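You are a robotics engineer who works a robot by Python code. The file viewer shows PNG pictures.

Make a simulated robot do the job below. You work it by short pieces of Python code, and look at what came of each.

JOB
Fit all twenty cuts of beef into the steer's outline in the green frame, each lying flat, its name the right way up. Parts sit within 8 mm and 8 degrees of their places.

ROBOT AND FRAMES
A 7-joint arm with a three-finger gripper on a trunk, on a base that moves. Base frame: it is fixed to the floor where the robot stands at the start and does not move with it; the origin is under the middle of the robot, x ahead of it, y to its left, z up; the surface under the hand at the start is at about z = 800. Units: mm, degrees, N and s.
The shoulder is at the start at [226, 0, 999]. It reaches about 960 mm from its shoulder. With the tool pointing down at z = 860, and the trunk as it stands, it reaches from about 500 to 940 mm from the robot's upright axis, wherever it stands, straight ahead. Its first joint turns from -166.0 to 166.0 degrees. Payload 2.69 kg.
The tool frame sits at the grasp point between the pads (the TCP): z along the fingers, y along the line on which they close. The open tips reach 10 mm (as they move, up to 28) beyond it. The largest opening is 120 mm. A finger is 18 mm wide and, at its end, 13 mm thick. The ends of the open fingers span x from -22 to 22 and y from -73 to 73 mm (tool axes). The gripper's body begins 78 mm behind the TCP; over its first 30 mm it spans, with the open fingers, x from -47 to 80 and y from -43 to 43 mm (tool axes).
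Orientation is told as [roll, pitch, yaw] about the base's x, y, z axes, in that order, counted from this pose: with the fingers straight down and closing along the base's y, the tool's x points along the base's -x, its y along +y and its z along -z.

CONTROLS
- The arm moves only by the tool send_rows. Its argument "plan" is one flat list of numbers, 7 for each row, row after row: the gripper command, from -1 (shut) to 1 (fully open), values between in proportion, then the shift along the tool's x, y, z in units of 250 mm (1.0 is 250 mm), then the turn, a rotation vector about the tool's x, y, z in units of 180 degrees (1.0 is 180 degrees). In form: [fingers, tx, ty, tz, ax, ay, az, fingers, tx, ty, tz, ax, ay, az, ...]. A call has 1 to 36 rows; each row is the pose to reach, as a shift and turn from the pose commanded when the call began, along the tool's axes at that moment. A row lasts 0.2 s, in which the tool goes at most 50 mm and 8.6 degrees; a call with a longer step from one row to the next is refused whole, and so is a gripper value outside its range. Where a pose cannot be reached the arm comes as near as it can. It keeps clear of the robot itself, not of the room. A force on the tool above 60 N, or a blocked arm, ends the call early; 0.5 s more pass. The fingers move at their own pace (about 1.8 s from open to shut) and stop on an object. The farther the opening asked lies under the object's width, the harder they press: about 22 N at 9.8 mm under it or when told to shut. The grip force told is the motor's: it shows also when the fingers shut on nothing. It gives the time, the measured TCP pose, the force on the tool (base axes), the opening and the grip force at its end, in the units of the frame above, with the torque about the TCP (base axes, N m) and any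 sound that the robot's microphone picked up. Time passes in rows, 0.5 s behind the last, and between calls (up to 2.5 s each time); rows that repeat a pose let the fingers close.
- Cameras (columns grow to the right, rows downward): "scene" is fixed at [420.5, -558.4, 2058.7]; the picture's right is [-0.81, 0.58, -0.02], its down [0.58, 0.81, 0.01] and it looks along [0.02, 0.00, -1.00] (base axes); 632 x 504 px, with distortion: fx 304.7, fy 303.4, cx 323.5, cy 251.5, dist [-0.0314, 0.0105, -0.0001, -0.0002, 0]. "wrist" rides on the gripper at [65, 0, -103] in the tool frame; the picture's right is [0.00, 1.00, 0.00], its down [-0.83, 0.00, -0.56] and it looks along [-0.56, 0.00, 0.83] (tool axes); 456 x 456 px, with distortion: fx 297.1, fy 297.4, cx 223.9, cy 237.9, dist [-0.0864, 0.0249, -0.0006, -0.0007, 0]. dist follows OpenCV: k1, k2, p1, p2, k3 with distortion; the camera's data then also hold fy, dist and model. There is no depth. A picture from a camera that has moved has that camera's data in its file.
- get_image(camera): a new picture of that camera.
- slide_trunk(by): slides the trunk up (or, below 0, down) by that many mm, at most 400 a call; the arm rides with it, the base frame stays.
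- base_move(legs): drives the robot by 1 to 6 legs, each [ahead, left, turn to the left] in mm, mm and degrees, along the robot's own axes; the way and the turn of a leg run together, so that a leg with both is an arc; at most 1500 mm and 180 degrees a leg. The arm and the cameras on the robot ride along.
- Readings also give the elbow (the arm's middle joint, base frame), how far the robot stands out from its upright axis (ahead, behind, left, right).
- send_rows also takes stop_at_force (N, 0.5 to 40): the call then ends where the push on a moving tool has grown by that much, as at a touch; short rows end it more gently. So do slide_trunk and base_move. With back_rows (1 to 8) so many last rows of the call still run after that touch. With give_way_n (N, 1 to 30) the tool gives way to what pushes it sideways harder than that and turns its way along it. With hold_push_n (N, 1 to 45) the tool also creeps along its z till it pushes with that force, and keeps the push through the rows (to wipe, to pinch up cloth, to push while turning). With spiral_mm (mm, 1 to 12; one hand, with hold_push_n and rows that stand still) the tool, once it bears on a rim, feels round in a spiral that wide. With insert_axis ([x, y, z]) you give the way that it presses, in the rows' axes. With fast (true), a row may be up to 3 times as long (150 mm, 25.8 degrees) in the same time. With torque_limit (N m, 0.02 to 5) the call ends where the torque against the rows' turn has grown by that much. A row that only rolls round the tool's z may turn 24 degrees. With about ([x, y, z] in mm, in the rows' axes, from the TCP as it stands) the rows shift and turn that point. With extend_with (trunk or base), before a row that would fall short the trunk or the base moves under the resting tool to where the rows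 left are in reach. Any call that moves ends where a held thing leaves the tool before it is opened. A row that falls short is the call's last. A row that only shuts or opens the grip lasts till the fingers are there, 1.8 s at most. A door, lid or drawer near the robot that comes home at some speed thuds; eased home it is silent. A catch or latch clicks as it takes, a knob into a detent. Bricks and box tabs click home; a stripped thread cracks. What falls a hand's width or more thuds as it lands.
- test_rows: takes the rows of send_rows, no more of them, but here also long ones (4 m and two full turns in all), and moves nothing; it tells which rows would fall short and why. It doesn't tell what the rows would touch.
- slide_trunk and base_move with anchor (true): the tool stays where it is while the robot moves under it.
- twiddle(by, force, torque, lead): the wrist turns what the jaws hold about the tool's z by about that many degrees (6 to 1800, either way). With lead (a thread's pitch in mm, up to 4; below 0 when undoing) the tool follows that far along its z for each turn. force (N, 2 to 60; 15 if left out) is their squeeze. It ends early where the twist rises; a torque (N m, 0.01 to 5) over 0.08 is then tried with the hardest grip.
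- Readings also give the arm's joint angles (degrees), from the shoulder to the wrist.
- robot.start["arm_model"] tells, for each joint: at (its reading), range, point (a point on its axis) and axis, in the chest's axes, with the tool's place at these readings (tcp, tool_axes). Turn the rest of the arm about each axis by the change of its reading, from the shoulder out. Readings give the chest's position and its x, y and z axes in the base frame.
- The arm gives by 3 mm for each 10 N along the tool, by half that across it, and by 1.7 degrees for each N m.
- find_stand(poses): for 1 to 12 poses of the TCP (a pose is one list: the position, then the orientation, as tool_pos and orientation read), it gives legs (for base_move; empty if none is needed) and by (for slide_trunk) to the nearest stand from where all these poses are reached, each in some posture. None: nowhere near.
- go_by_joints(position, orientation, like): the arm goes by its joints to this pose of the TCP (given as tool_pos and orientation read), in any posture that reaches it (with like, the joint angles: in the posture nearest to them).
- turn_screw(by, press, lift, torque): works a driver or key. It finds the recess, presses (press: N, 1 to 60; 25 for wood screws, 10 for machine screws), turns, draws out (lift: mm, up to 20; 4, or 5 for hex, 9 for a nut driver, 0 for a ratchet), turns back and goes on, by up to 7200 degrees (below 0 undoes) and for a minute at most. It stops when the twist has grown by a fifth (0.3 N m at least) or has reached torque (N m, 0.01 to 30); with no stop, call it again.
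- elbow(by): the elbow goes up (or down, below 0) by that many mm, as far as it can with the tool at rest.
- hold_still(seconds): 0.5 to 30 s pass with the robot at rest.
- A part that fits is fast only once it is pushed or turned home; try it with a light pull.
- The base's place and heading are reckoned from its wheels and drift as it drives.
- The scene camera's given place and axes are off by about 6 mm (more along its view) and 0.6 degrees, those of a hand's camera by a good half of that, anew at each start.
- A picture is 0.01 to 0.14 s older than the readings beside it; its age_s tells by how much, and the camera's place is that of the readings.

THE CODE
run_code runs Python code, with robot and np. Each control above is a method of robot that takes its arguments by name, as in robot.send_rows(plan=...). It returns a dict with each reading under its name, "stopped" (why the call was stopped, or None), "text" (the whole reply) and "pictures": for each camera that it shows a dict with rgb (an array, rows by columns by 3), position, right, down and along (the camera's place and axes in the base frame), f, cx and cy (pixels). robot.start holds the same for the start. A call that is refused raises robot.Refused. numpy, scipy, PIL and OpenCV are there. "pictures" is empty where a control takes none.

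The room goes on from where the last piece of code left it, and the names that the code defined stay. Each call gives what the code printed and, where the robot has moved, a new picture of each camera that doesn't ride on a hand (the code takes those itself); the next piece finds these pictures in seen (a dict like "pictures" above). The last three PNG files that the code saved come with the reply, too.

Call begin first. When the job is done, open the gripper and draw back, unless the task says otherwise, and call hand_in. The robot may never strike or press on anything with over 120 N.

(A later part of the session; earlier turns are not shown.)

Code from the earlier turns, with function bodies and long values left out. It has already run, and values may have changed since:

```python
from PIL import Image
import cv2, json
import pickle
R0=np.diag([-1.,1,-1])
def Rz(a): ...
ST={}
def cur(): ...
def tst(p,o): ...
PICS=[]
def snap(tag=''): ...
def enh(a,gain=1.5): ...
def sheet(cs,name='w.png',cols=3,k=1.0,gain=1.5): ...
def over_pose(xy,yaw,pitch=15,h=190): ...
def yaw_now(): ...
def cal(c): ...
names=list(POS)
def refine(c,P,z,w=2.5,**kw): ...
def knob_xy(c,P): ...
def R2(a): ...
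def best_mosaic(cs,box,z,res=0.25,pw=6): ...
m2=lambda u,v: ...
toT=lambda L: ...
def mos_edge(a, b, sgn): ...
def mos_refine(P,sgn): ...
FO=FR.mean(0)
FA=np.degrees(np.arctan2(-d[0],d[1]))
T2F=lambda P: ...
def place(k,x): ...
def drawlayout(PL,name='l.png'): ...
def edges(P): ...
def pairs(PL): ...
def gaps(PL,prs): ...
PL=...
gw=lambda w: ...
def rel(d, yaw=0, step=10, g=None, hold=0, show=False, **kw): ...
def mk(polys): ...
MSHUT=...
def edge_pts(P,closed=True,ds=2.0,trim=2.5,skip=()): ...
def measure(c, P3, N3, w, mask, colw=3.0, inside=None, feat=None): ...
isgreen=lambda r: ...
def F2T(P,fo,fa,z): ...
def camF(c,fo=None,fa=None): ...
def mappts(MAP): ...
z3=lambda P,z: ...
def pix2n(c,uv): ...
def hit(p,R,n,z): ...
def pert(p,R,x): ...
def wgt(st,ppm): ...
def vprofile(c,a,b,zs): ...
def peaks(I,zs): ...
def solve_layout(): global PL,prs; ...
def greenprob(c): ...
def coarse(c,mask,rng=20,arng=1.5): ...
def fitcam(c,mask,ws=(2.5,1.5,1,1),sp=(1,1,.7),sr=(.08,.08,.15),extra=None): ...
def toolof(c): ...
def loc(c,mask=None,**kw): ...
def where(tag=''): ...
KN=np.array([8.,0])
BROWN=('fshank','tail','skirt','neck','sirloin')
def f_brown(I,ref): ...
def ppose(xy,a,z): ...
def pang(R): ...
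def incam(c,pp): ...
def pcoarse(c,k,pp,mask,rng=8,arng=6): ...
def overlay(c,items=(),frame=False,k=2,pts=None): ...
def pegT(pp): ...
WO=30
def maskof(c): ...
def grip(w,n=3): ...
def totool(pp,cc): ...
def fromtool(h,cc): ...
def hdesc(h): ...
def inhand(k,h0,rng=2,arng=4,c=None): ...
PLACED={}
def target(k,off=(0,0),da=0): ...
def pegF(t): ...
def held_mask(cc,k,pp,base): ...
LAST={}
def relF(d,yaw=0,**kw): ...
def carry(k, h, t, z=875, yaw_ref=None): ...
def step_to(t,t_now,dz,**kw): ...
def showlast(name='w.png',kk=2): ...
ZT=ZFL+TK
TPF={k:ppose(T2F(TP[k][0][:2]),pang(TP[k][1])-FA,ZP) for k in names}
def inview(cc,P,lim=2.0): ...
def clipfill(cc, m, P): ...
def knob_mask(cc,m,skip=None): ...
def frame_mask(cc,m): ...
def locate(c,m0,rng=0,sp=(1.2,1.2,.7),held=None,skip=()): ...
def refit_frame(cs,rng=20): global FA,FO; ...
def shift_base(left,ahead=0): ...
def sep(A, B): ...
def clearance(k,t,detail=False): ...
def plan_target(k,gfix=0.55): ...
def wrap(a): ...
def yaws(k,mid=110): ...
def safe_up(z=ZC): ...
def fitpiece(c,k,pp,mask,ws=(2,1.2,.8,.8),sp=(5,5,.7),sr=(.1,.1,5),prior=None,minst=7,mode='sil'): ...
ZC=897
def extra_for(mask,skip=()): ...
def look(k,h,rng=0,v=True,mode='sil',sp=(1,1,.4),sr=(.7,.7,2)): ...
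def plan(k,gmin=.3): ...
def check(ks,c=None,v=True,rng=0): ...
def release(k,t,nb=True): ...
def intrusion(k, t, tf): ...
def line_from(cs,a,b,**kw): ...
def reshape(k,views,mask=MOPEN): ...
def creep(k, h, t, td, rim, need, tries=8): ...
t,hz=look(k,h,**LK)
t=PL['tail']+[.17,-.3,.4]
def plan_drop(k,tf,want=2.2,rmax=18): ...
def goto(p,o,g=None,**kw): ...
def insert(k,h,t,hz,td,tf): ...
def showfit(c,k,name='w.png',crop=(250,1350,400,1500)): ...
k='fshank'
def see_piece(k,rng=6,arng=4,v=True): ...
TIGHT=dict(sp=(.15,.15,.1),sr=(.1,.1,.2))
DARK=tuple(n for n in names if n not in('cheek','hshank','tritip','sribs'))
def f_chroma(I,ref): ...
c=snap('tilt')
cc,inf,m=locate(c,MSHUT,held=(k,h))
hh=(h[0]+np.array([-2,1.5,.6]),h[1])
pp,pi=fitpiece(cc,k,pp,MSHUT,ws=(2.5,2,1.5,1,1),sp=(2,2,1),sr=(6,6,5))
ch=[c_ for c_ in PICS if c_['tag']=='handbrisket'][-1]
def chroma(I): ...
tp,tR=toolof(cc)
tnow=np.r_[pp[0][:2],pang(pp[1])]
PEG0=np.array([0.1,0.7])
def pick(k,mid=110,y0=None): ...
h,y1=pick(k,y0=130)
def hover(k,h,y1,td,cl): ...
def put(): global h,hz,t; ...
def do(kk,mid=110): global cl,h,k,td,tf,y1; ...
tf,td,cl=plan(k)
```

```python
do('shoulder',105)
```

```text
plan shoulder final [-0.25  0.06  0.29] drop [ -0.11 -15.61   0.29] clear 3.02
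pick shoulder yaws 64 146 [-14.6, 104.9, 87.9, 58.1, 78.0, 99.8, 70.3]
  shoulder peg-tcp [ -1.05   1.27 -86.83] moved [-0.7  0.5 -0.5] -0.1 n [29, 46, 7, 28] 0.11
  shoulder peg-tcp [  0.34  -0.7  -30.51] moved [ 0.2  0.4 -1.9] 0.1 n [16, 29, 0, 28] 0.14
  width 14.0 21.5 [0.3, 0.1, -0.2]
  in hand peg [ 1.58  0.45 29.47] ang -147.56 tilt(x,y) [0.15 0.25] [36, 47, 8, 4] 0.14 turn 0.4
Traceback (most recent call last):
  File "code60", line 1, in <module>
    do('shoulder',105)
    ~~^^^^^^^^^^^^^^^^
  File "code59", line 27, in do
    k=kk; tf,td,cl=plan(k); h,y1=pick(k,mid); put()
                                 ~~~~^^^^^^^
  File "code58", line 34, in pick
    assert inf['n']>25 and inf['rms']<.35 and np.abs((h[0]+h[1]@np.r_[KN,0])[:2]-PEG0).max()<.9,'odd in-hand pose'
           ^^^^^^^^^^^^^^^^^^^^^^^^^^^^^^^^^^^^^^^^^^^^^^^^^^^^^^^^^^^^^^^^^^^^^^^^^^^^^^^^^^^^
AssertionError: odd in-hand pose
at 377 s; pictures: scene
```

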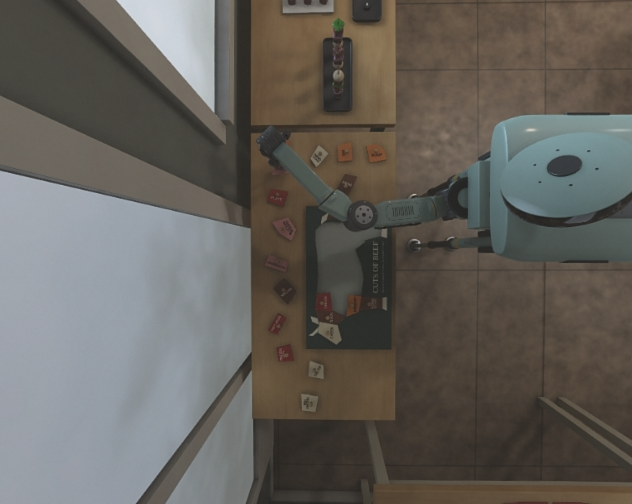

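```python
cc=LAST['cc']; pp=LAST['pp']
p2,pi=fitpiece(cc,k,pp,MSHUT,ws=(1.3,1,.8),sp=(2,2,1),sr=(4,4,3)); print(hdesc(totool(p2,cc)),pi['ne'],pi['rms'],pi['sd'])
sheet([LAST['pickim'],overlay(cc,[(k,p2)],k=3)[150:1050,250:1150]],cols=2,k=.85,gain=1)
```

```text
peg [ 1.78  0.28 28.52] ang -147.37 tilt(x,y) [-0.15 -1.27] [35, 47, 8, 6] 0.09 [0.17 0.08 0.6  1.3  0.91 0.21]
at 377 s; pictures: w.png
```

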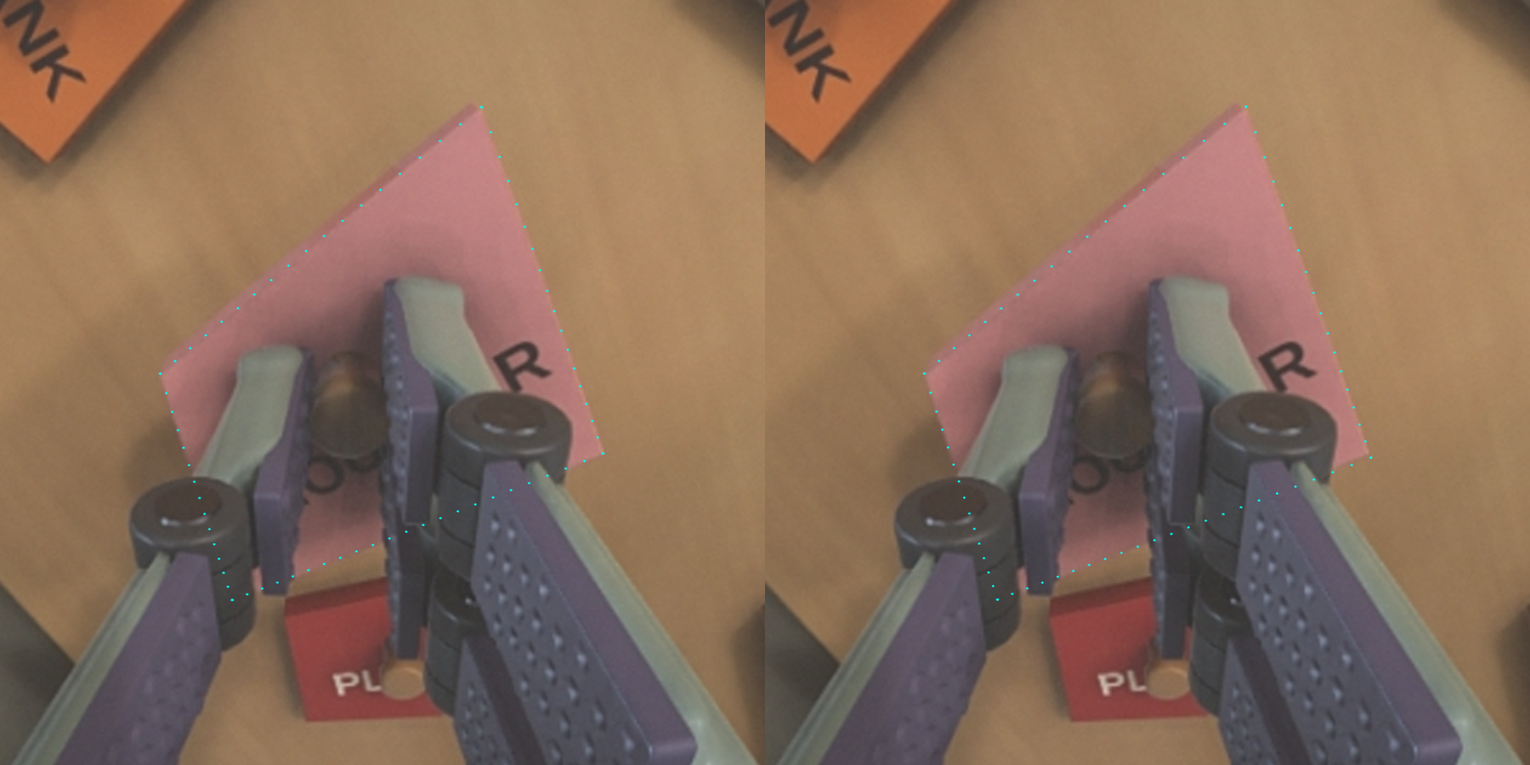

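```python
p2,pi=fitpiece(cc,k,p2,MSHUT,ws=(1,.8),sp=(2,2,1),sr=(.6,.6,3),prior=ppose(p2[0],pang(p2[1]),p2[0][2])); h=totool(p2,cc); print(hdesc(h),pi['ne'],pi['rms'])
y1=146
pegof=lambda h:(h[0]+h[1]@np.r_[KN,0])
def hover(k,h,y1,td,cl):
    safe_up(ZC); p,o=carry(k,h,td,z=ZC,yaw_ref=y1); goto(p,o,hold=2); assert np.linalg.norm(cur()[0]-p)<8
    kw=dict(sp=(.6,.6,.4),sr=(.5,.5,2)); pg=pegof(h)[:2]; okp=lambda h:np.abs(pegof(h)[:2]-pg).max()<.7
    t,hz=look(k,h,rng=4,**kw); assert LAST['inf']['n']>60 and np.abs(t-td).max()<9
    cand=[(LAST['pi']['rms']+(LAST['pi']['n']<30)+(not okp(LAST['h'])),LAST['h'])]
    step_to(td,t,33-hz,hold=1)
    t,hz=look(k,h,**kw); assert np.abs(t-td).max()<3.5
    cand.append((LAST['pi']['rms']+(LAST['pi']['n']<30)+(not okp(LAST['h'])),LAST['h'])); q,hb=min(cand,key=lambda c:c[0])
    if q<.2: h=hb
    r=step_to(td,t,17-hz,hold=1,step=3,stop_at_force=4); assert not r['stopped']
    for it in range(7):
        t,hz=look(k,h,**TIGHT)
        if clearance(k,t)>min(1.9,cl-.35-.03*it) and LAST['bot'].min()<13.2: break
        step_to(t+(td-t)*.75,t,min(0,max(-4,(12.2 if it==0 else 11.4)-LAST['bot'].min())),hold=2,step=1)
    else: t,hz=look(k,h,**TIGHT)
    return h,t,hz
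put()
```

```text
peg [ 1.72  0.39 28.84] ang -147.47 tilt(x,y) [ 0.14 -0.21] [36, 47, 8, 6] 0.11
err 4.9 0.1 t 381.6 T [634.06 -12.15 896.5 ] ori [  0.1  -0.1 146.4] F [0.4, -0.6, -0.5] w 14.0 21.5 q [-87.6, 106.0, 83.1, 86.7, 74.3, 97.7, 31.1] stop None
  d [ -2.44 -18.23   0.36] cl 0.9 bot 48.7..50.1 cam 322 0.19 [ 4.4 -3.1  0.1] pc [36, 47, 9, 7] 0.12 [ 0.2  0.1  0.3 -0.2] F [0.4, -0.6, -0.5]
  d [  0.24 -15.7    0.26] cl 2.9 bot 33.7..35.1 cam 273 0.16 [-0.3  0.6  0.2] pc [36, 46, 9, 4] 0.16 [ 0.5  0.1  0.3 -0.2] F [-0.5, 0.7, -0.3]
  d [ -0.33 -15.63   0.39] cl 2.7 bot 17.5..18.9 cam 224 0.13 [0.1 0.1 0.1] pc [36, 44, 9, 9] 0.15 [ 0.2 -0.   0.   0.1] F [-0.5, 0.7, -0.6]
  d [ -0.23 -15.63   0.37] cl 2.8 bot 13.8..15.1 cam 220 0.13 [0.5 1.  0.2] pc [36, 42, 9, 9] 0.14 [ 0.2 -0.   0.   0.1] F [0.4, -0.5, 0.7]
  d [ -0.22 -15.57   0.43] cl 2.8 bot 10.2..11.6 cam 220 0.13 [ 0.2  0.3 -0.3] pc [36, 43, 9, 9] 0.12 [ 0.2 -0.  -0.   0.2] F [0.3, 0.8, -0.4]
  d [  0.61 -15.48   0.52] cl 2.4 bot 2.4..3.8 cam 180 0.12 [-0.1  1.1  1. ] pc [36, 0, 8, 9] 0.03 [-0.1 -0.  -0.1  0.3] F [-0.6, -0.1, -0.5]
  d [-0.58 -3.39  0.07] cl 1.6 bot 1.6..3.1 cam 203 0.14 [ 0.3  0.4 -0.1] pc [36, 0, 8, 9] 0.04 [ 0.  -0.  -0.1  0.3] F [-0.2, -0.8, -0.4]
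  d [-1.03  0.58  0.09] cl 0.6 bot 1.0..2.5 cam 225 0.17 [-0.1 -0.5  0.4] pc [36, 0, 8, 9] 0.04 [ 0.  -0.1 -0.2  0.3] F [0.3, -0.6, -0.1]
  intrusion -0.28
  check shoulder [-1.24  0.63  0.06] chg [-0.2  0.  -0. ] [45, 47, 36, 57] 0.07 free z,tilt [-0.2  0.3  0.2] cam 510 0.15
  check neck [ 0.43 -0.81 -0.03] chg [-0.2 -0.3 -0.2] [42, 27, 0, 0, 27] 0.21 free z,tilt [-0.2  0.4 -0.7] cam 510 0.15
  check chuck [-0.08  0.27  0.02] chg [ 0.1 -0.  -0. ] [0, 16, 11, 43] 0.08 free z,tilt [-0.5  0.4 -0.1] cam 510 0.15
  check brisket [-0.42 -0.71  0.09] chg [-0.  0.  0.] [41, 31, 0, 32] 0.07 free z,tilt [ 0.3  0.2 -0.3] cam 510 0.15
  gaps {'wall': 0.4, 'neck': 0.9, 'chuck': 2.5, 'brisket': 0.5}
at 401 s; pictures: scene, shoulder.png
```

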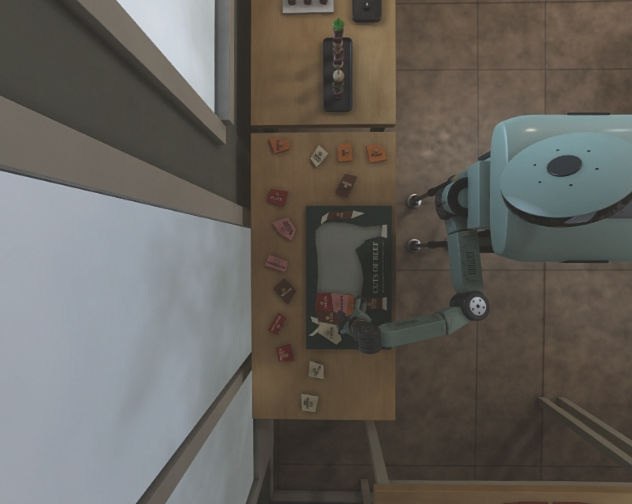

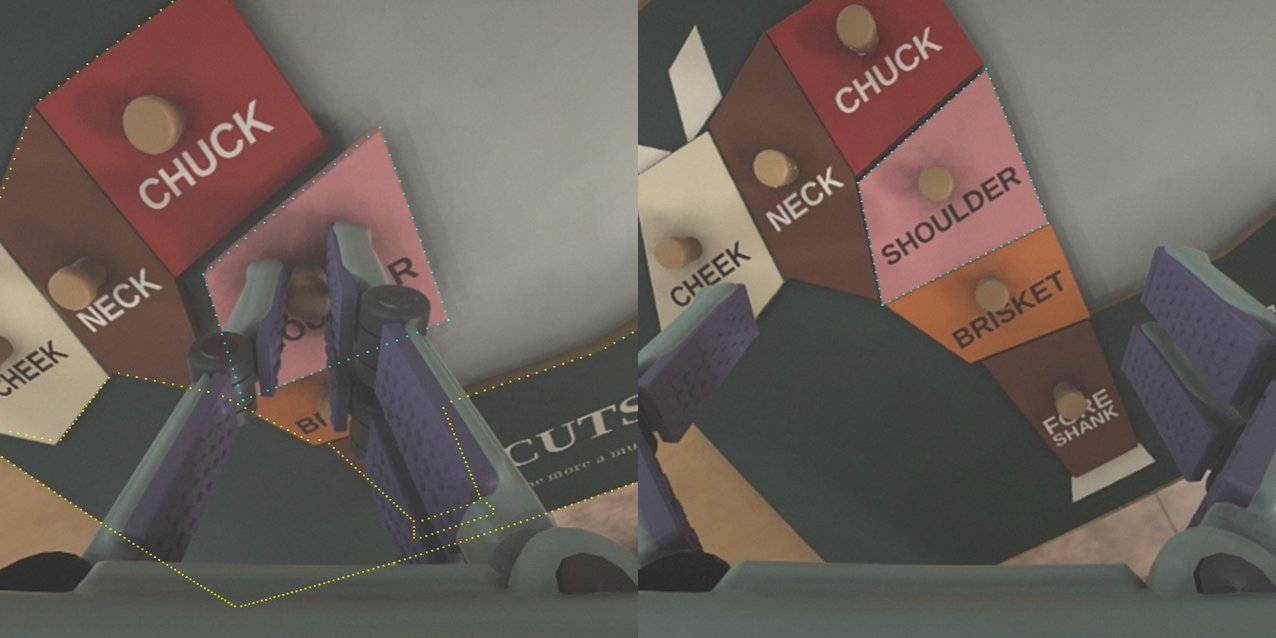

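```python
def pick(k,mid=110,y0=None):
    ya,y1=yaws(k,mid)
    if y0 is None: y0=ya
    else: y1+=y0-ya
    z0=TPF[k][0][2]; p=F2T([pegT(TPF[k])[:2]],FO,FA,ZC)[0]; safe_up(ZC)
    goto(p,[0,0,y0],g=gw(WO),hold=3); print('pick',k,'yaws %.0f %.0f'%(y0,y1),ST['joint angles'])
    assert np.linalg.norm(cur()[0]-p)<8 and abs(ST['width']-WO)<3
    pp,d,inf,cc=see_piece(k,8,4); TPF[k]=ppose(pp[0],pang(pp[1]),z0)
    relF([d[0],d[1],d[2]+56],hold=1)
    pp,d,inf,cc=see_piece(k,3,1,v=False); assert np.abs(d[:2]).max()<4
    r=relF([d[0],d[1],d[2]+36],step=3,stop_at_force=4); assert not r['stopped']
    pp,d,inf,cc=see_piece(k,0,v=False); assert np.abs(d[:2]).max()<3
    r=relF([d[0]*.7,d[1]*.7,d[2]+30.8],step=1.5,stop_at_force=4,hold=1)
    pp,d,inf,cc=see_piece(k,0); h0=totool(pp,cc)
    grip(0); print('  width',ST['width'],ST['gripper_force'],ST['ft_force']); assert 11<ST['width']<16
    rel([0,0,6],step=2); rel([0,0,42],step=15,hold=2)
    c=snap('hand'+k); cc=camF(cal(c)); best=None
    for px in(0,1.2,-1.2):
      for a in np.arange(-6,6.1,1.5):
        R=R0@Rz(pang(R0@h0[1])+a); hh=(np.r_[PEG0+[px,0],h0[0][2]-.4]-R@np.r_[KN,0],R)
        pp,inf=fitpiece(cc,k,fromtool(hh,cc),MSHUT,ws=(1.3,1,.8),sp=(.8,.8,.6),sr=(.6,.6,3))
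        s=sum(min(n,12) for n in inf['ne'])+.3*inf['n']-20*inf['rms']-2*abs(px)
        if best is None or s>best[0]: best=(s,pp,inf)
    _,pp,inf=best; h=totool(pp,cc); dv=np.abs(pegof(h)[:2]-PEG0)
    print('  in hand',hdesc(h),inf['ne'],inf['rms'],'turn %.1f'%wrap(pang(R0@h[1])-pang(R0@h0[1])))
    LAST.update(cc=cc,pp=pp,h=h,y1=y1,pickim=overlay(cc,[(k,pp)],k=3)[150:1050,250:1150])
    if not(inf['n']>25 and inf['rms']<.35 and dv[1]<.8 and (dv[0]<.9 or (dv[0]<2 and min(inf['ne'])>=4))):
        Image.fromarray(LAST['pickim']).save('w.png'); raise RuntimeError('odd in-hand pose')
    return h,y1
do('plate',105); do('rib',110)
```

```text
plan plate final [-0.12  0.26 -0.01] drop [ 2.58 -2.59 -0.01] clear 3.02
pick plate yaws 53 157 [-23.1, 104.2, 87.1, 53.7, 79.8, 100.2, 93.6]
  plate peg-tcp [  0.29  -1.95 -89.1 ] moved [ 0.4  0.3 -0.7] -0.3 n [22, 40, 13, 26] 0.19
Traceback (most recent call last):
  File "code63", line 31, in <module>
    do('plate',105); do('rib',110)
    ~~^^^^^^^^^^^^^
  File "code59", line 27, in do
    k=kk; tf,td,cl=plan(k); h,y1=pick(k,mid); put()
                                 ~~~~^^^^^^^
  File "code63", line 11, in pick
    pp,d,inf,cc=see_piece(k,3,1,v=False); assert np.abs(d[:2]).max()<4
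                ~~~~~~~~~^^^^^^^^^^^^^^^
  File "code55", line 8, in see_piece
    assert inf['n']>25 and inf['rms']<(.45 if k in BROWN else .3) and sum(n>3 for n in inf['ne'])>=2,'bad fit'
           ^^^^^^^^^^^^^^^^^^^^^^^^^^^^^^^^^^^^^^^^^^^^^^^^^^^^^^^^^^^^^^^^^^^^^^^^^^^^^^^^^^^^^^^^^
AssertionError: bad fit
at 406 s; pictures: scene
```

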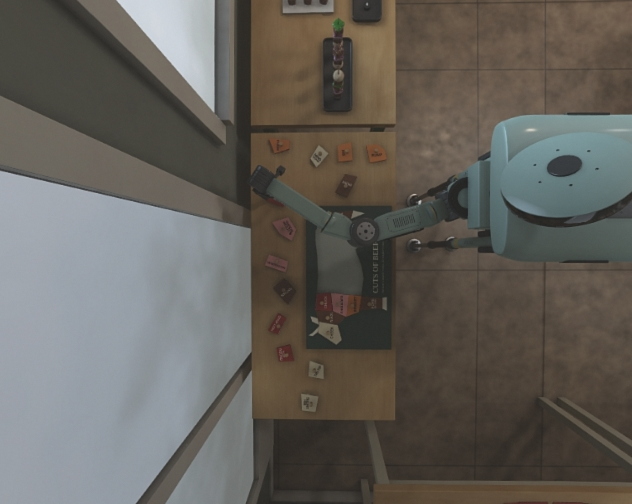

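```python
showfit(PICS[-1],'plate')
```

```text
[12, 31, 0, 19] 0.34 [-0.8   0.26 -1.4  -0.   -0.02 -1.47]
at 406 s; pictures: w.png
```

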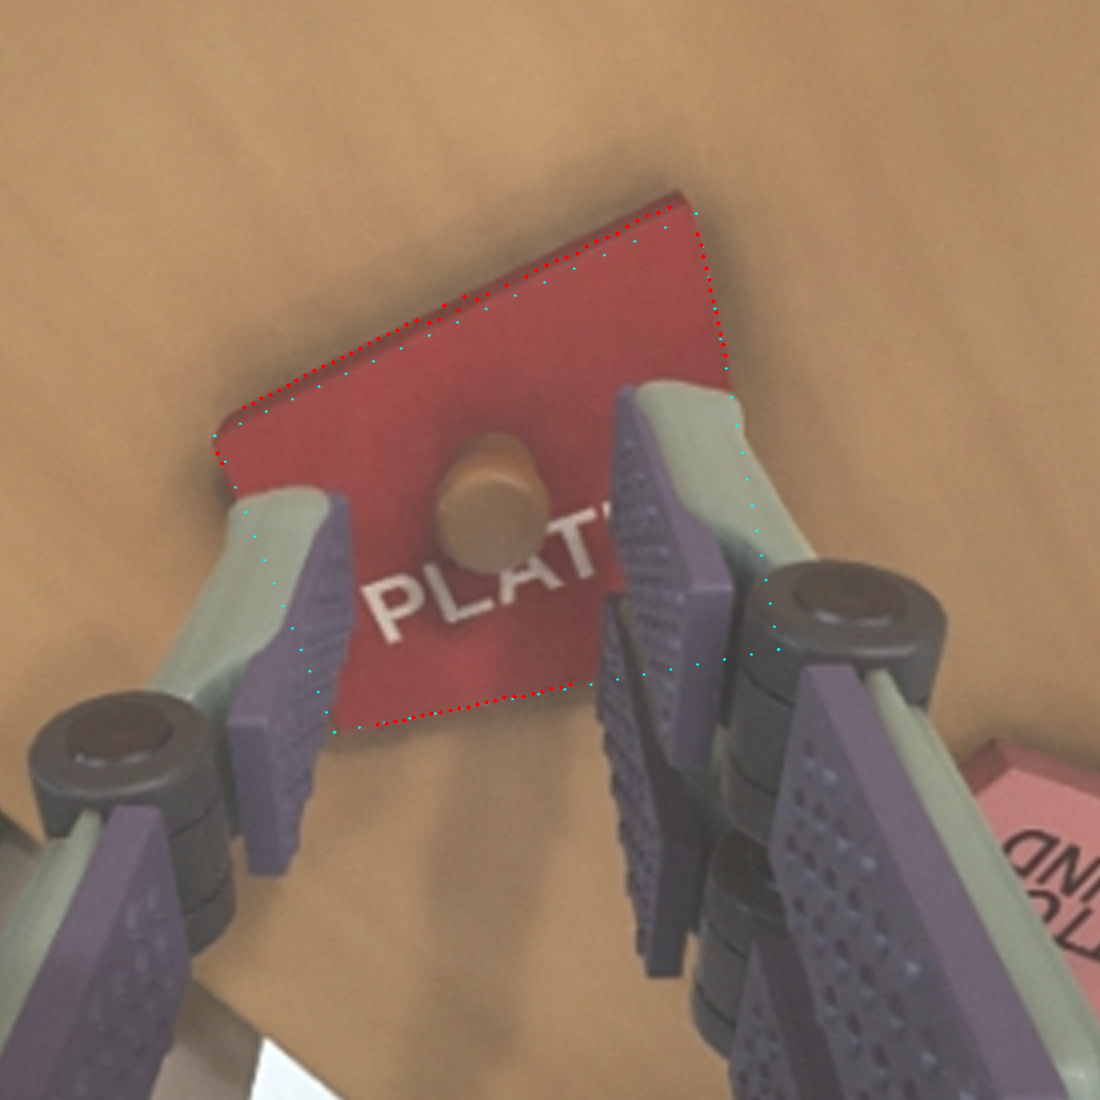

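```python
_fitpiece=fitpiece
def fitpiece(c,k,pp,mask,mode='sil',**kw):
    global DARK
    if mode=='top':
        keep=DARK; DARK=()
        try: return _fitpiece(c,k,pp,mask,**kw)
        finally: DARK=keep
    return _fitpiece(c,k,pp,mask,mode=mode,**kw)
def see_piece(k,rng=6,arng=4,v=True):
    c=snap('pre'+k); cc=camF(cal(c)); m=maskof(c)
    pp0=pcoarse(cc,k,TPF[k],m,rng,arng) if rng else TPF[k]
    fits=[fitpiece(cc,k,pp0,m,sp=(5,5,.8),sr=(.1,.1,5),mode=md) for md in('top','sil')]
    pp,inf=min(fits,key=lambda f:f[1]['rms']+.08*abs(f[1]['x'][2])+.1*abs(pang(f[0][1])-pang(TPF[k][1]))-.002*f[1]['n']); tp,tR=toolof(cc); d=pegT(pp)-tp
    if v: print(' ',k,'peg-tcp',d,'moved',(pp[0]-TPF[k][0]).round(1),'%.1f'%(pang(pp[1])-pang(TPF[k][1])),'n',inf['ne'],inf['rms'],'top' if inf is fits[0][1] else 'sil')
    assert inf['n']>25 and inf['rms']<(.45 if k in BROWN else .3) and sum(n>3 for n in inf['ne'])>=2,'bad fit'
    return pp,d,inf,cc
do('plate',105); do('rib',110)
```

```text
plan plate final [-0.12  0.26 -0.01] drop [ 2.58 -2.59 -0.01] clear 3.02
pick plate yaws 53 157 [-22.8, 104.2, 87.6, 54.0, 80.1, 100.4, 93.6]
  plate peg-tcp [  1.41  -0.75 -85.72] moved [-0.5 -0.3 -0.8] 0.2 n [20, 45, 11, 25] 0.1 top
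  plate peg-tcp [  0.13  -0.15 -28.65] moved [-0.1 -0.4 -0.2] -0.1 n [8, 34, 2, 15] 0.06 top
  width 13.7 22.4 [0.5, -0.8, -0.3]
  in hand peg [-0.2   0.52 28.21] ang -158.95 tilt(x,y) [ 0.01 -0.04] [22, 45, 10, 0] 0.03 turn -1.2
err 4.2 0.7 t 418.5 T [574.29 -68.73 897.4 ] ori [  0.4  -0.1 158.5] F [-0.1, 0.2, 0.6] w 13.7 21.9 q [-97.6, 108.4, 79.7, 104.7, 69.1, 95.1, 10.6] stop None
  d [-1.02 -4.31  0.21] cl -0.6 bot 51.1..51.9 cam 220 0.14 [ 3.9 -3.9  0.9] pc [12, 45, 10, 8] 0.11 [ 0.   0.1 -0.3 -0.3] F [-0.1, 0.2, 0.6]
  d [ 2.93 -2.23 -0.35] cl 2.5 bot 32.1..32.8 cam 193 0.15 [ 0.3 -0.1  0.5] pc [10, 45, 11, 8] 0.07 [ 0.   0.1 -0.3 -0.2] F [-0.5, 1.1, 0.0]
  d [ 3.65 -3.79  0.18] cl 4.0 bot 16.2..16.8 cam 169 0.15 [-0.   0.2  0.5] pc [17, 45, 11, 8] 0.08 [ 0.1 -0.1 -0.   0.1] F [-0.4, -0.6, -0.4]
  d [ 3.76 -2.77  0.18] cl 3.2 bot 10.6..11.3 cam 167 0.17 [-0.4  0.   1. ] pc [17, 45, 11, 8] 0.06 [ 0.1 -0.1 -0.   0. ] F [1.4, -0.4, 0.5]
  d [ 3.73 -3.19  1.57] cl 3.3 bot 2.8..3.5 cam 157 0.16 [0.2 0.1 1. ] pc [18, 0, 10, 4] 0.06 [ 0.3 -0.4  0.1  1.5] F [-1.0, -0.1, 0.3]
  d [-0.57  0.77  0.18] cl -0.2 bot -0.5..0.2 cam 159 0.23 [-0.1  0.  -0. ] pc [18, 0, 6, 0] 0.05 [-0.  -0.5 -0.1  1.7] F [0.3, -2.3, 1.5]
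  intrusion -0.28
  check plate [-0.19  0.79  0.03] chg [ 0.4  0.  -0.1] [42, 45, 19, 45] 0.12 free z,tilt [-0.2 -0.9  1.7] cam 399 0.21
  check fshank [-0.02  0.47  0.06] chg [-0.   0.3 -0.1] [0, 57, 24, 0] 0.18 free z,tilt [0.2 1.  0.3] cam 399 0.21
  check brisket [-0.37 -0.12  0.22] chg [0.  0.6 0.2] [41, 0, 53, 17] 0.17 free z,tilt [-1.2  0.   0. ] cam 399 0.21
  check shoulder [-1.14  0.38 -0.11] chg [ 0.1 -0.2 -0.2] [0, 43, 36, 0] 0.03 free z,tilt [-0.   0.1 -0.2] cam 399 0.21
  gaps {'wall': 0.2, 'fshank': 1.2, 'brisket': -0.1, 'shoulder': 1.0}
plan rib final [0.21 1.1  0.15] drop [-2.49 -1.6   0.15] clear 3.02
pick rib yaws 24 196 [-27.6, 110.0, 78.7, 111.2, 67.0, 93.1, 68.5]
  rib peg-tcp [  1.71  -0.29 -84.36] moved [-0.2 -0.3  0.3] 0.1 n [0, 41, 28, 25] 0.06 top
  rib peg-tcp [  0.52   0.55 -30.34] moved [ 0.1 -0.2  0.3] 0.1 n [0, 28, 14, 24] 0.05 sil
  width 13.8 21.7 [0.3, -0.6, -0.9]
  in hand peg [-0.99  0.31 29.86] ang 162.58 tilt(x,y) [-0.3  -0.21] [2, 26, 33, 3] 0.05 turn -0.8
Traceback (most recent call last):
  File "code65", line 18, in <module>
    do('plate',105); do('rib',110)
                     ~~^^^^^^^^^^^
  File "code59", line 27, in do
    k=kk; tf,td,cl=plan(k); h,y1=pick(k,mid); put()
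                                 ~~~~^^^^^^^
  File "code63", line 29, in pick
    Image.fromarray(LAST['pickim']).save('w.png'); raise RuntimeError('odd in-hand pose')
                                                   ^^^^^^^^^^^^^^^^^^^^^^^^^^^^^^^^^^^^^^
RuntimeError: odd in-hand pose
at 446 s; pictures: scene, plate.png, w.png
```

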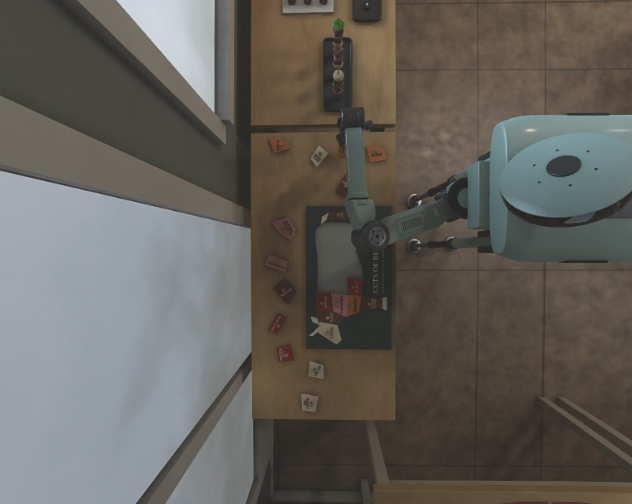

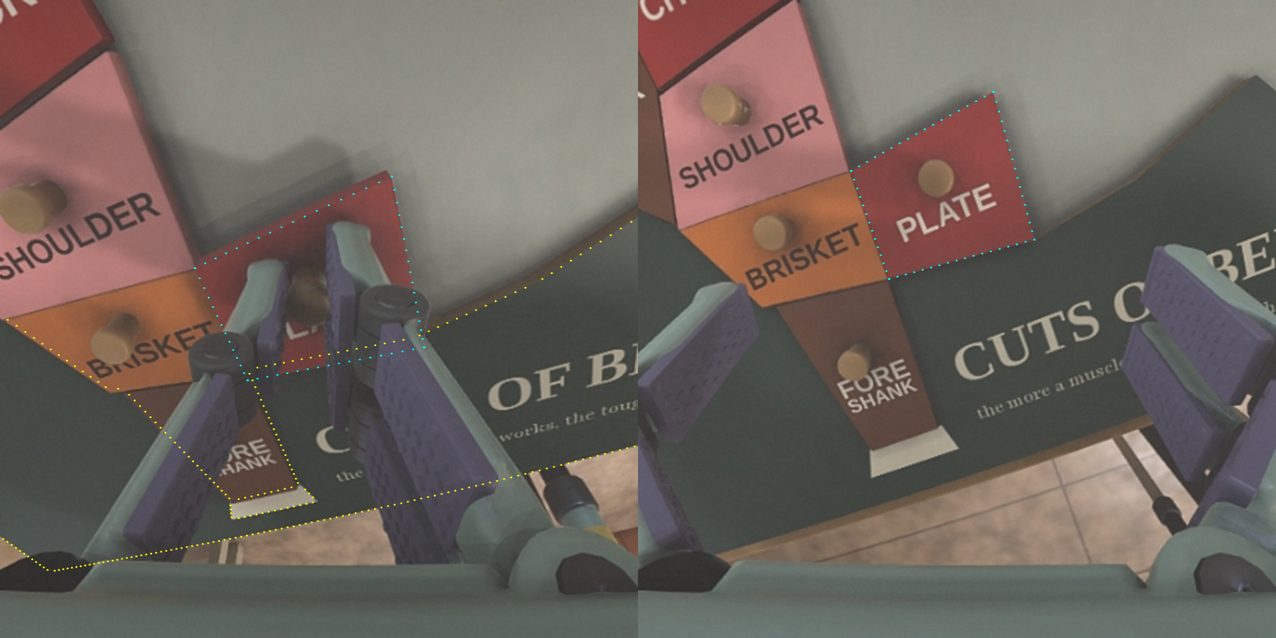

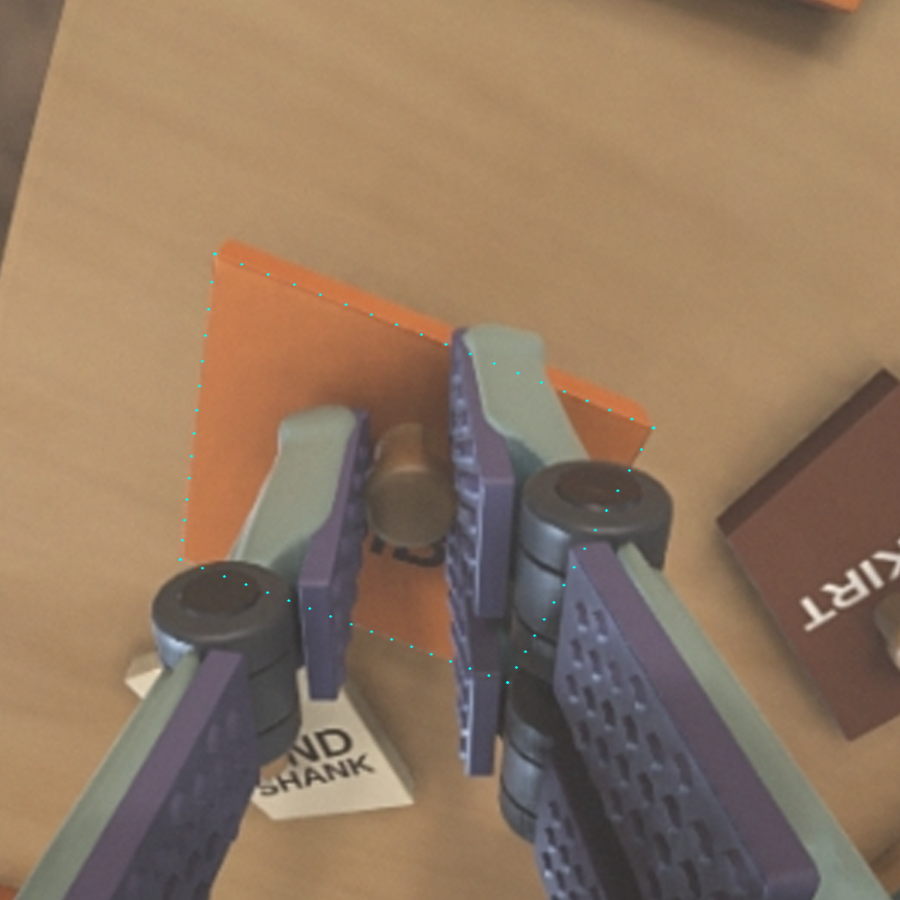

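```python
PLACED['brisket']=PL['brisket']+[-.38,-.15,.18]; PLACED['fshank']=PL['fshank']+[0,.3,.1]; PLACED['neck']=PL['neck']+[.5,-.65,.05]
def release(k,t,nb=True):
    PLACED[k]=t.copy(); grip(WO,4); rel([0,0,24],step=4); rel([0,0,30],step=15)
    xy=F2T([t[:2]],FO,FA,0)[0]
    for y in(yaw_now(),110,70,30):
        p,o=over_pose(xy,y,pitch=15,h=208)
        if 'every row' in tst(p,o)['text']: break
    goto(p,o,g=1,hold=5)
    ks=[k]+[kk for kk,d in clearance(k,t,True).items() if kk!='wall' and d<3 and nb]
    out,cc,items=check(ks)
    for kk in ks:
        t1,pi=out[kk]
        if kk==k and pi['n']>40 and pi['rms']<.35: PLACED[k]=t1
        elif kk!=k and sum(n>=10 for n in pi['ne'])>=3 and pi['rms']<.22 and np.abs(t1-PLACED[kk]).max()<1.5: PLACED[kk]=.7*t1+.3*PLACED[kk]
    print('  gaps',{a:round(float(b),1) for a,b in clearance(k,PLACED[k],True).items() if b<4})
    LAST['chkim']=overlay(cc,items[:1]); pickle.dump(PLACED,open('placed.pkl','wb'))
import inspect
h=LAST['h']; y1=LAST['y1']; put()
```

```text
err 3.3 0.2 t 451.1 T [696.71 -72.52 897.5 ] ori [   0.2   -0.1 -163.6] F [0.1, 0.3, -0.5] w 13.8 22.3 q [-77.5, 110.4, 88.7, 83.6, 69.7, 93.3, -24.7] stop None
  d [-5.12  0.64 -0.01] cl 0.6 bot 46.8..47.5 cam 366 0.2 [ 0.5  2.6 -1.5] pc [0, 24, 22, 0] 0.11 [-0.   0.1  0.  -0.2] F [0.1, 0.3, -0.5]
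  d [-1.33 -2.18 -0.11] cl 1.7 bot 32.0..32.8 cam 335 0.19 [-0.1  0.3 -0.5] pc [0, 26, 20, 0] 0.08 [ 0.2  0.1 -0.  -0.3] F [0.3, 0.0, 0.5]
  d [-1.9  -2.79  0.4 ] cl 2.2 bot 17.6..18.4 cam 282 0.19 [0.2 0.2 0.1] pc [0, 19, 25, 0] 0.07 [ 0. -0. -0.  0.] F [-0.3, -0.5, 0.3]
  d [-0.92 -1.65  0.03] cl 1.4 bot 14.2..15.1 cam 283 0.17 [ 0.4 -0.  -0.6] pc [0, 0, 25, 0] 0.1 [ 0.  -0.  -0.   0.1] F [0.1, -0.5, -0.2]
  d [-2.97 -1.79  0.01] cl 3.2 bot 11.6..12.3 cam 263 0.16 [-0.8  0.1 -0.6] pc [0, 0, 28, 0] 0.1 [ 0.  -0.  -0.   0.1] F [-0.5, -0.2, -0.9]
  d [-2.62 -2.16  0.21] cl 3.1 bot 1.2..1.9 cam 211 0.13 [ 0.  -0.3 -0.2] pc [0, 0, 29, 0] 0.04 [ 0.  -0.  -0.   0.3] F [-0.1, 0.2, 0.7]
  d [0.07 0.8  0.34] cl 0.5 bot 0.5..1.2 cam 219 0.13 [ 0.3 -0.1 -0.6] pc [0, 0, 29, 1] 0.06 [ 0.  -0.3 -0.   0.5] F [0.8, -0.8, -0.1]
  d [0.1  0.79 0.31] cl 0.5 bot 0.7..1.4 cam 219 0.13 [ 0.3 -0.2 -0.5] pc [0, 0, 29, 1] 0.05 [ 0.1 -0.2 -0.   0.5] F [-0.5, -0.1, -0.5]
  intrusion 0.41
  check rib [0.39 1.13 0.01] chg [ 0.3  0.3 -0.3] [36, 46, 34, 41] 0.05 free z,tilt [ 0.   0.1 -0.5] cam 355 0.17
  check chuck [-0.15  0.1   0.02] chg [-0.  -0.2 -0. ] [46, 0, 42, 43] 0.06 free z,tilt [ 0.3 -0.3 -0. ] cam 355 0.17
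  check shoulder [-1.2   0.42  0.06] chg [ 0.  -0.2  0. ] [0, 0, 36, 22] 0.04 free z,tilt [0.  0.1 0.1] cam 355 0.17
  gaps {'wall': 0.3, 'chuck': 0.4, 'shoulder': 3.2}
at 468 s; pictures: scene, rib.png
```

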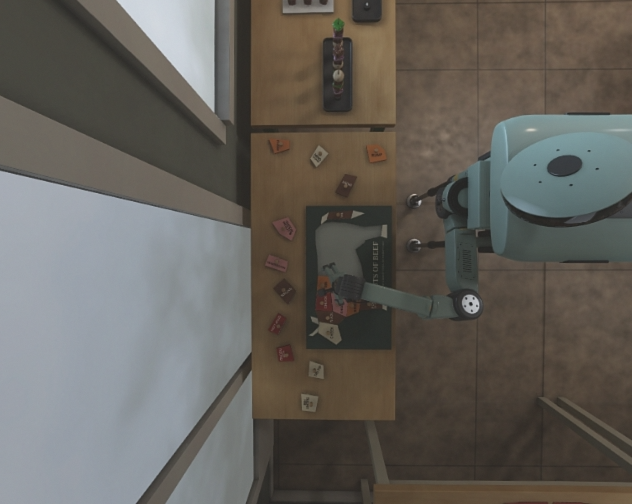

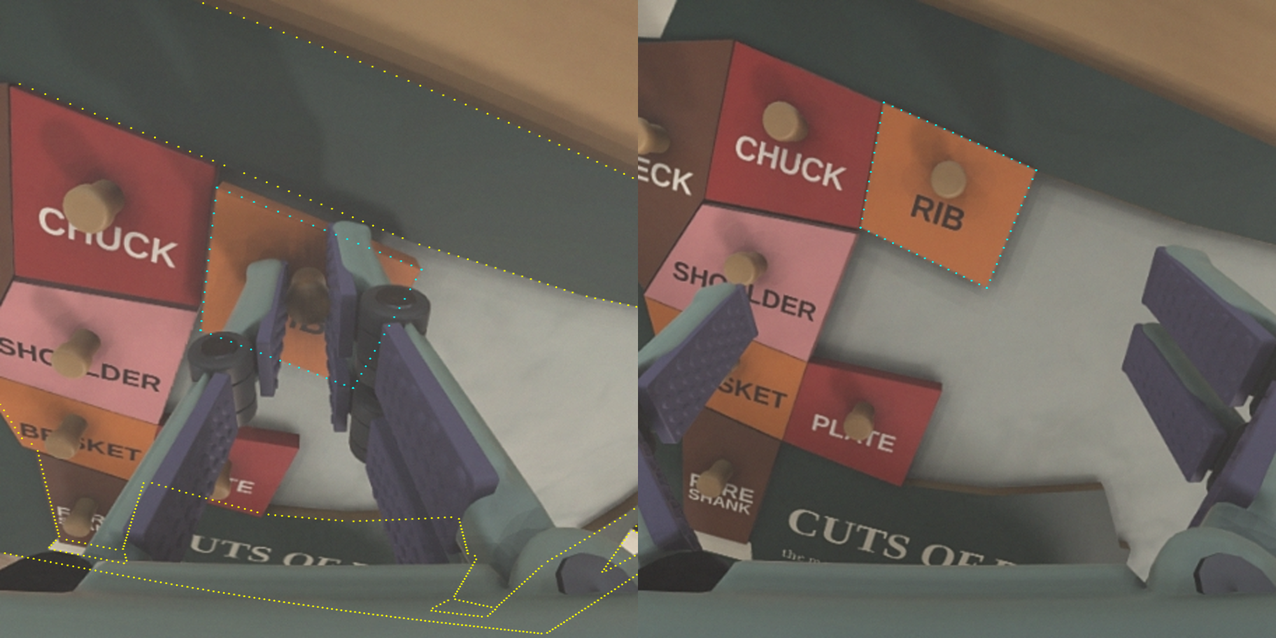

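```python
_pick=pick
def pick(k,mid=110,y0=None):
    try: return _pick(k,mid,y0)
    except RuntimeError as e:
        if 'odd in-hand' in str(e):
            h=LAST['h']; dv=np.abs(pegof(h)[:2]-PEG0)
            if dv[0]<1.25 and dv[1]<.7: print('  accepted'); return h,LAST['y1']
        raise
do('hshank',105)
```

```text
plan hshank final [-0.16 -0.02  0.02] drop [16.99  2.98  0.02] clear 2.10
pick hshank yaws 37 173 [-22.6, 104.5, 80.7, 91.2, 75.1, 98.8, 70.8]
  hshank peg-tcp [ -1.09   1.55 -85.88] moved [ 0.1 -0.5 -0.3] 0.1 n [14, 32, 36, 17] 0.05 top
  hshank peg-tcp [  0.37  -0.06 -31.61] moved [-0.4  0.1  0.3] -0.0 n [2, 31, 11, 18] 0.07 top
  width 14.0 21.5 [0.2, -0.1, 0.3]
  in hand peg [-0.98  0.53 31.3 ] ang -176.00 tilt(x,y) [-0.58 -0.04] [1, 32, 10, 9] 0.07 turn -1.5
  accepted
  d [18.08  3.79 -0.19] cl 1.5 bot 47.5..48.1 cam 249 0.11 [-1.6 -0.2  1. ] pc [1, 27, 11, 6] 0.06 [ 0.2 -0.   0.  -0.3] F [-0.1, 0.0, 0.5]
  d [16.55  2.49 -0.41] cl 1.7 bot 33.1..33.5 cam 257 0.1 [-0.2  0.2 -0.1] pc [1, 29, 11, 8] 0.05 [ 0.2  0.   0.  -0.4] F [0.2, -0.5, -0.9]
  d [16.94  2.96  0.09] cl 2.0 bot 16.4..16.8 cam 232 0.08 [-0.1 -0.   0.4] pc [1, 21, 11, 8] 0.06 [-0. -0.  0.  0.] F [-0.4, 0.1, -0.4]
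  d [17.1  2.9  0.1] cl 2.0 bot 12.4..13.0 cam 216 0.1 [0.1 0.5 0.7] pc [1, 15, 11, 8] 0.06 [-0. -0.  0.  0.] F [0.2, -0.8, -0.3]
  d [17.44  2.65  0.34] cl 1.5 bot 2.0..2.2 cam 199 0.09 [-0.5 -0.4  0.5] pc [1, 14, 11, 9] 0.14 [ 0.1 -0.1  0.   0.2] F [-0.8, -0.3, 0.4]
  d [3.19 1.28 0.41] cl 0.1 bot 1.7..2.2 cam 191 0.1 [ 0.3 -0.1 -0.6] pc [1, 16, 11, 0] 0.39 [ 0.1 -0.2 -0.1  0.3] F [0.0, -0.6, -0.5]
  d [-0.64  0.01 -0.15] cl -0.1 bot 0.2..0.6 cam 186 0.09 [ 0.7  0.1 -0.7] pc [2, 15, 11, 0] 0.19 [ 0.2 -0.1 -0.1  0.2] F [0.3, -0.6, 0.0]
  intrusion -0.39
err 3.6 0.4 t 506.9 T [ 481.06 -248.46  900.9 ] ori [ -0.2  15.2 109.7] F [0.7, -0.5, -0.6] w 119.7 0.0 q [-102.9, 90.1, 58.8, 135.1, 58.8, 98.4, 30.3] stop None
  check hshank [-0.17 -0.07 -0.19] chg [ 0.5 -0.1 -0. ] [46, 32, 41, 21] 0.11 free z,tilt [-0.8  0.3 -0.5] cam 267 0.11
  gaps {'wall': 0.3}
at 507 s; pictures: scene, w.png, hshank.png
```

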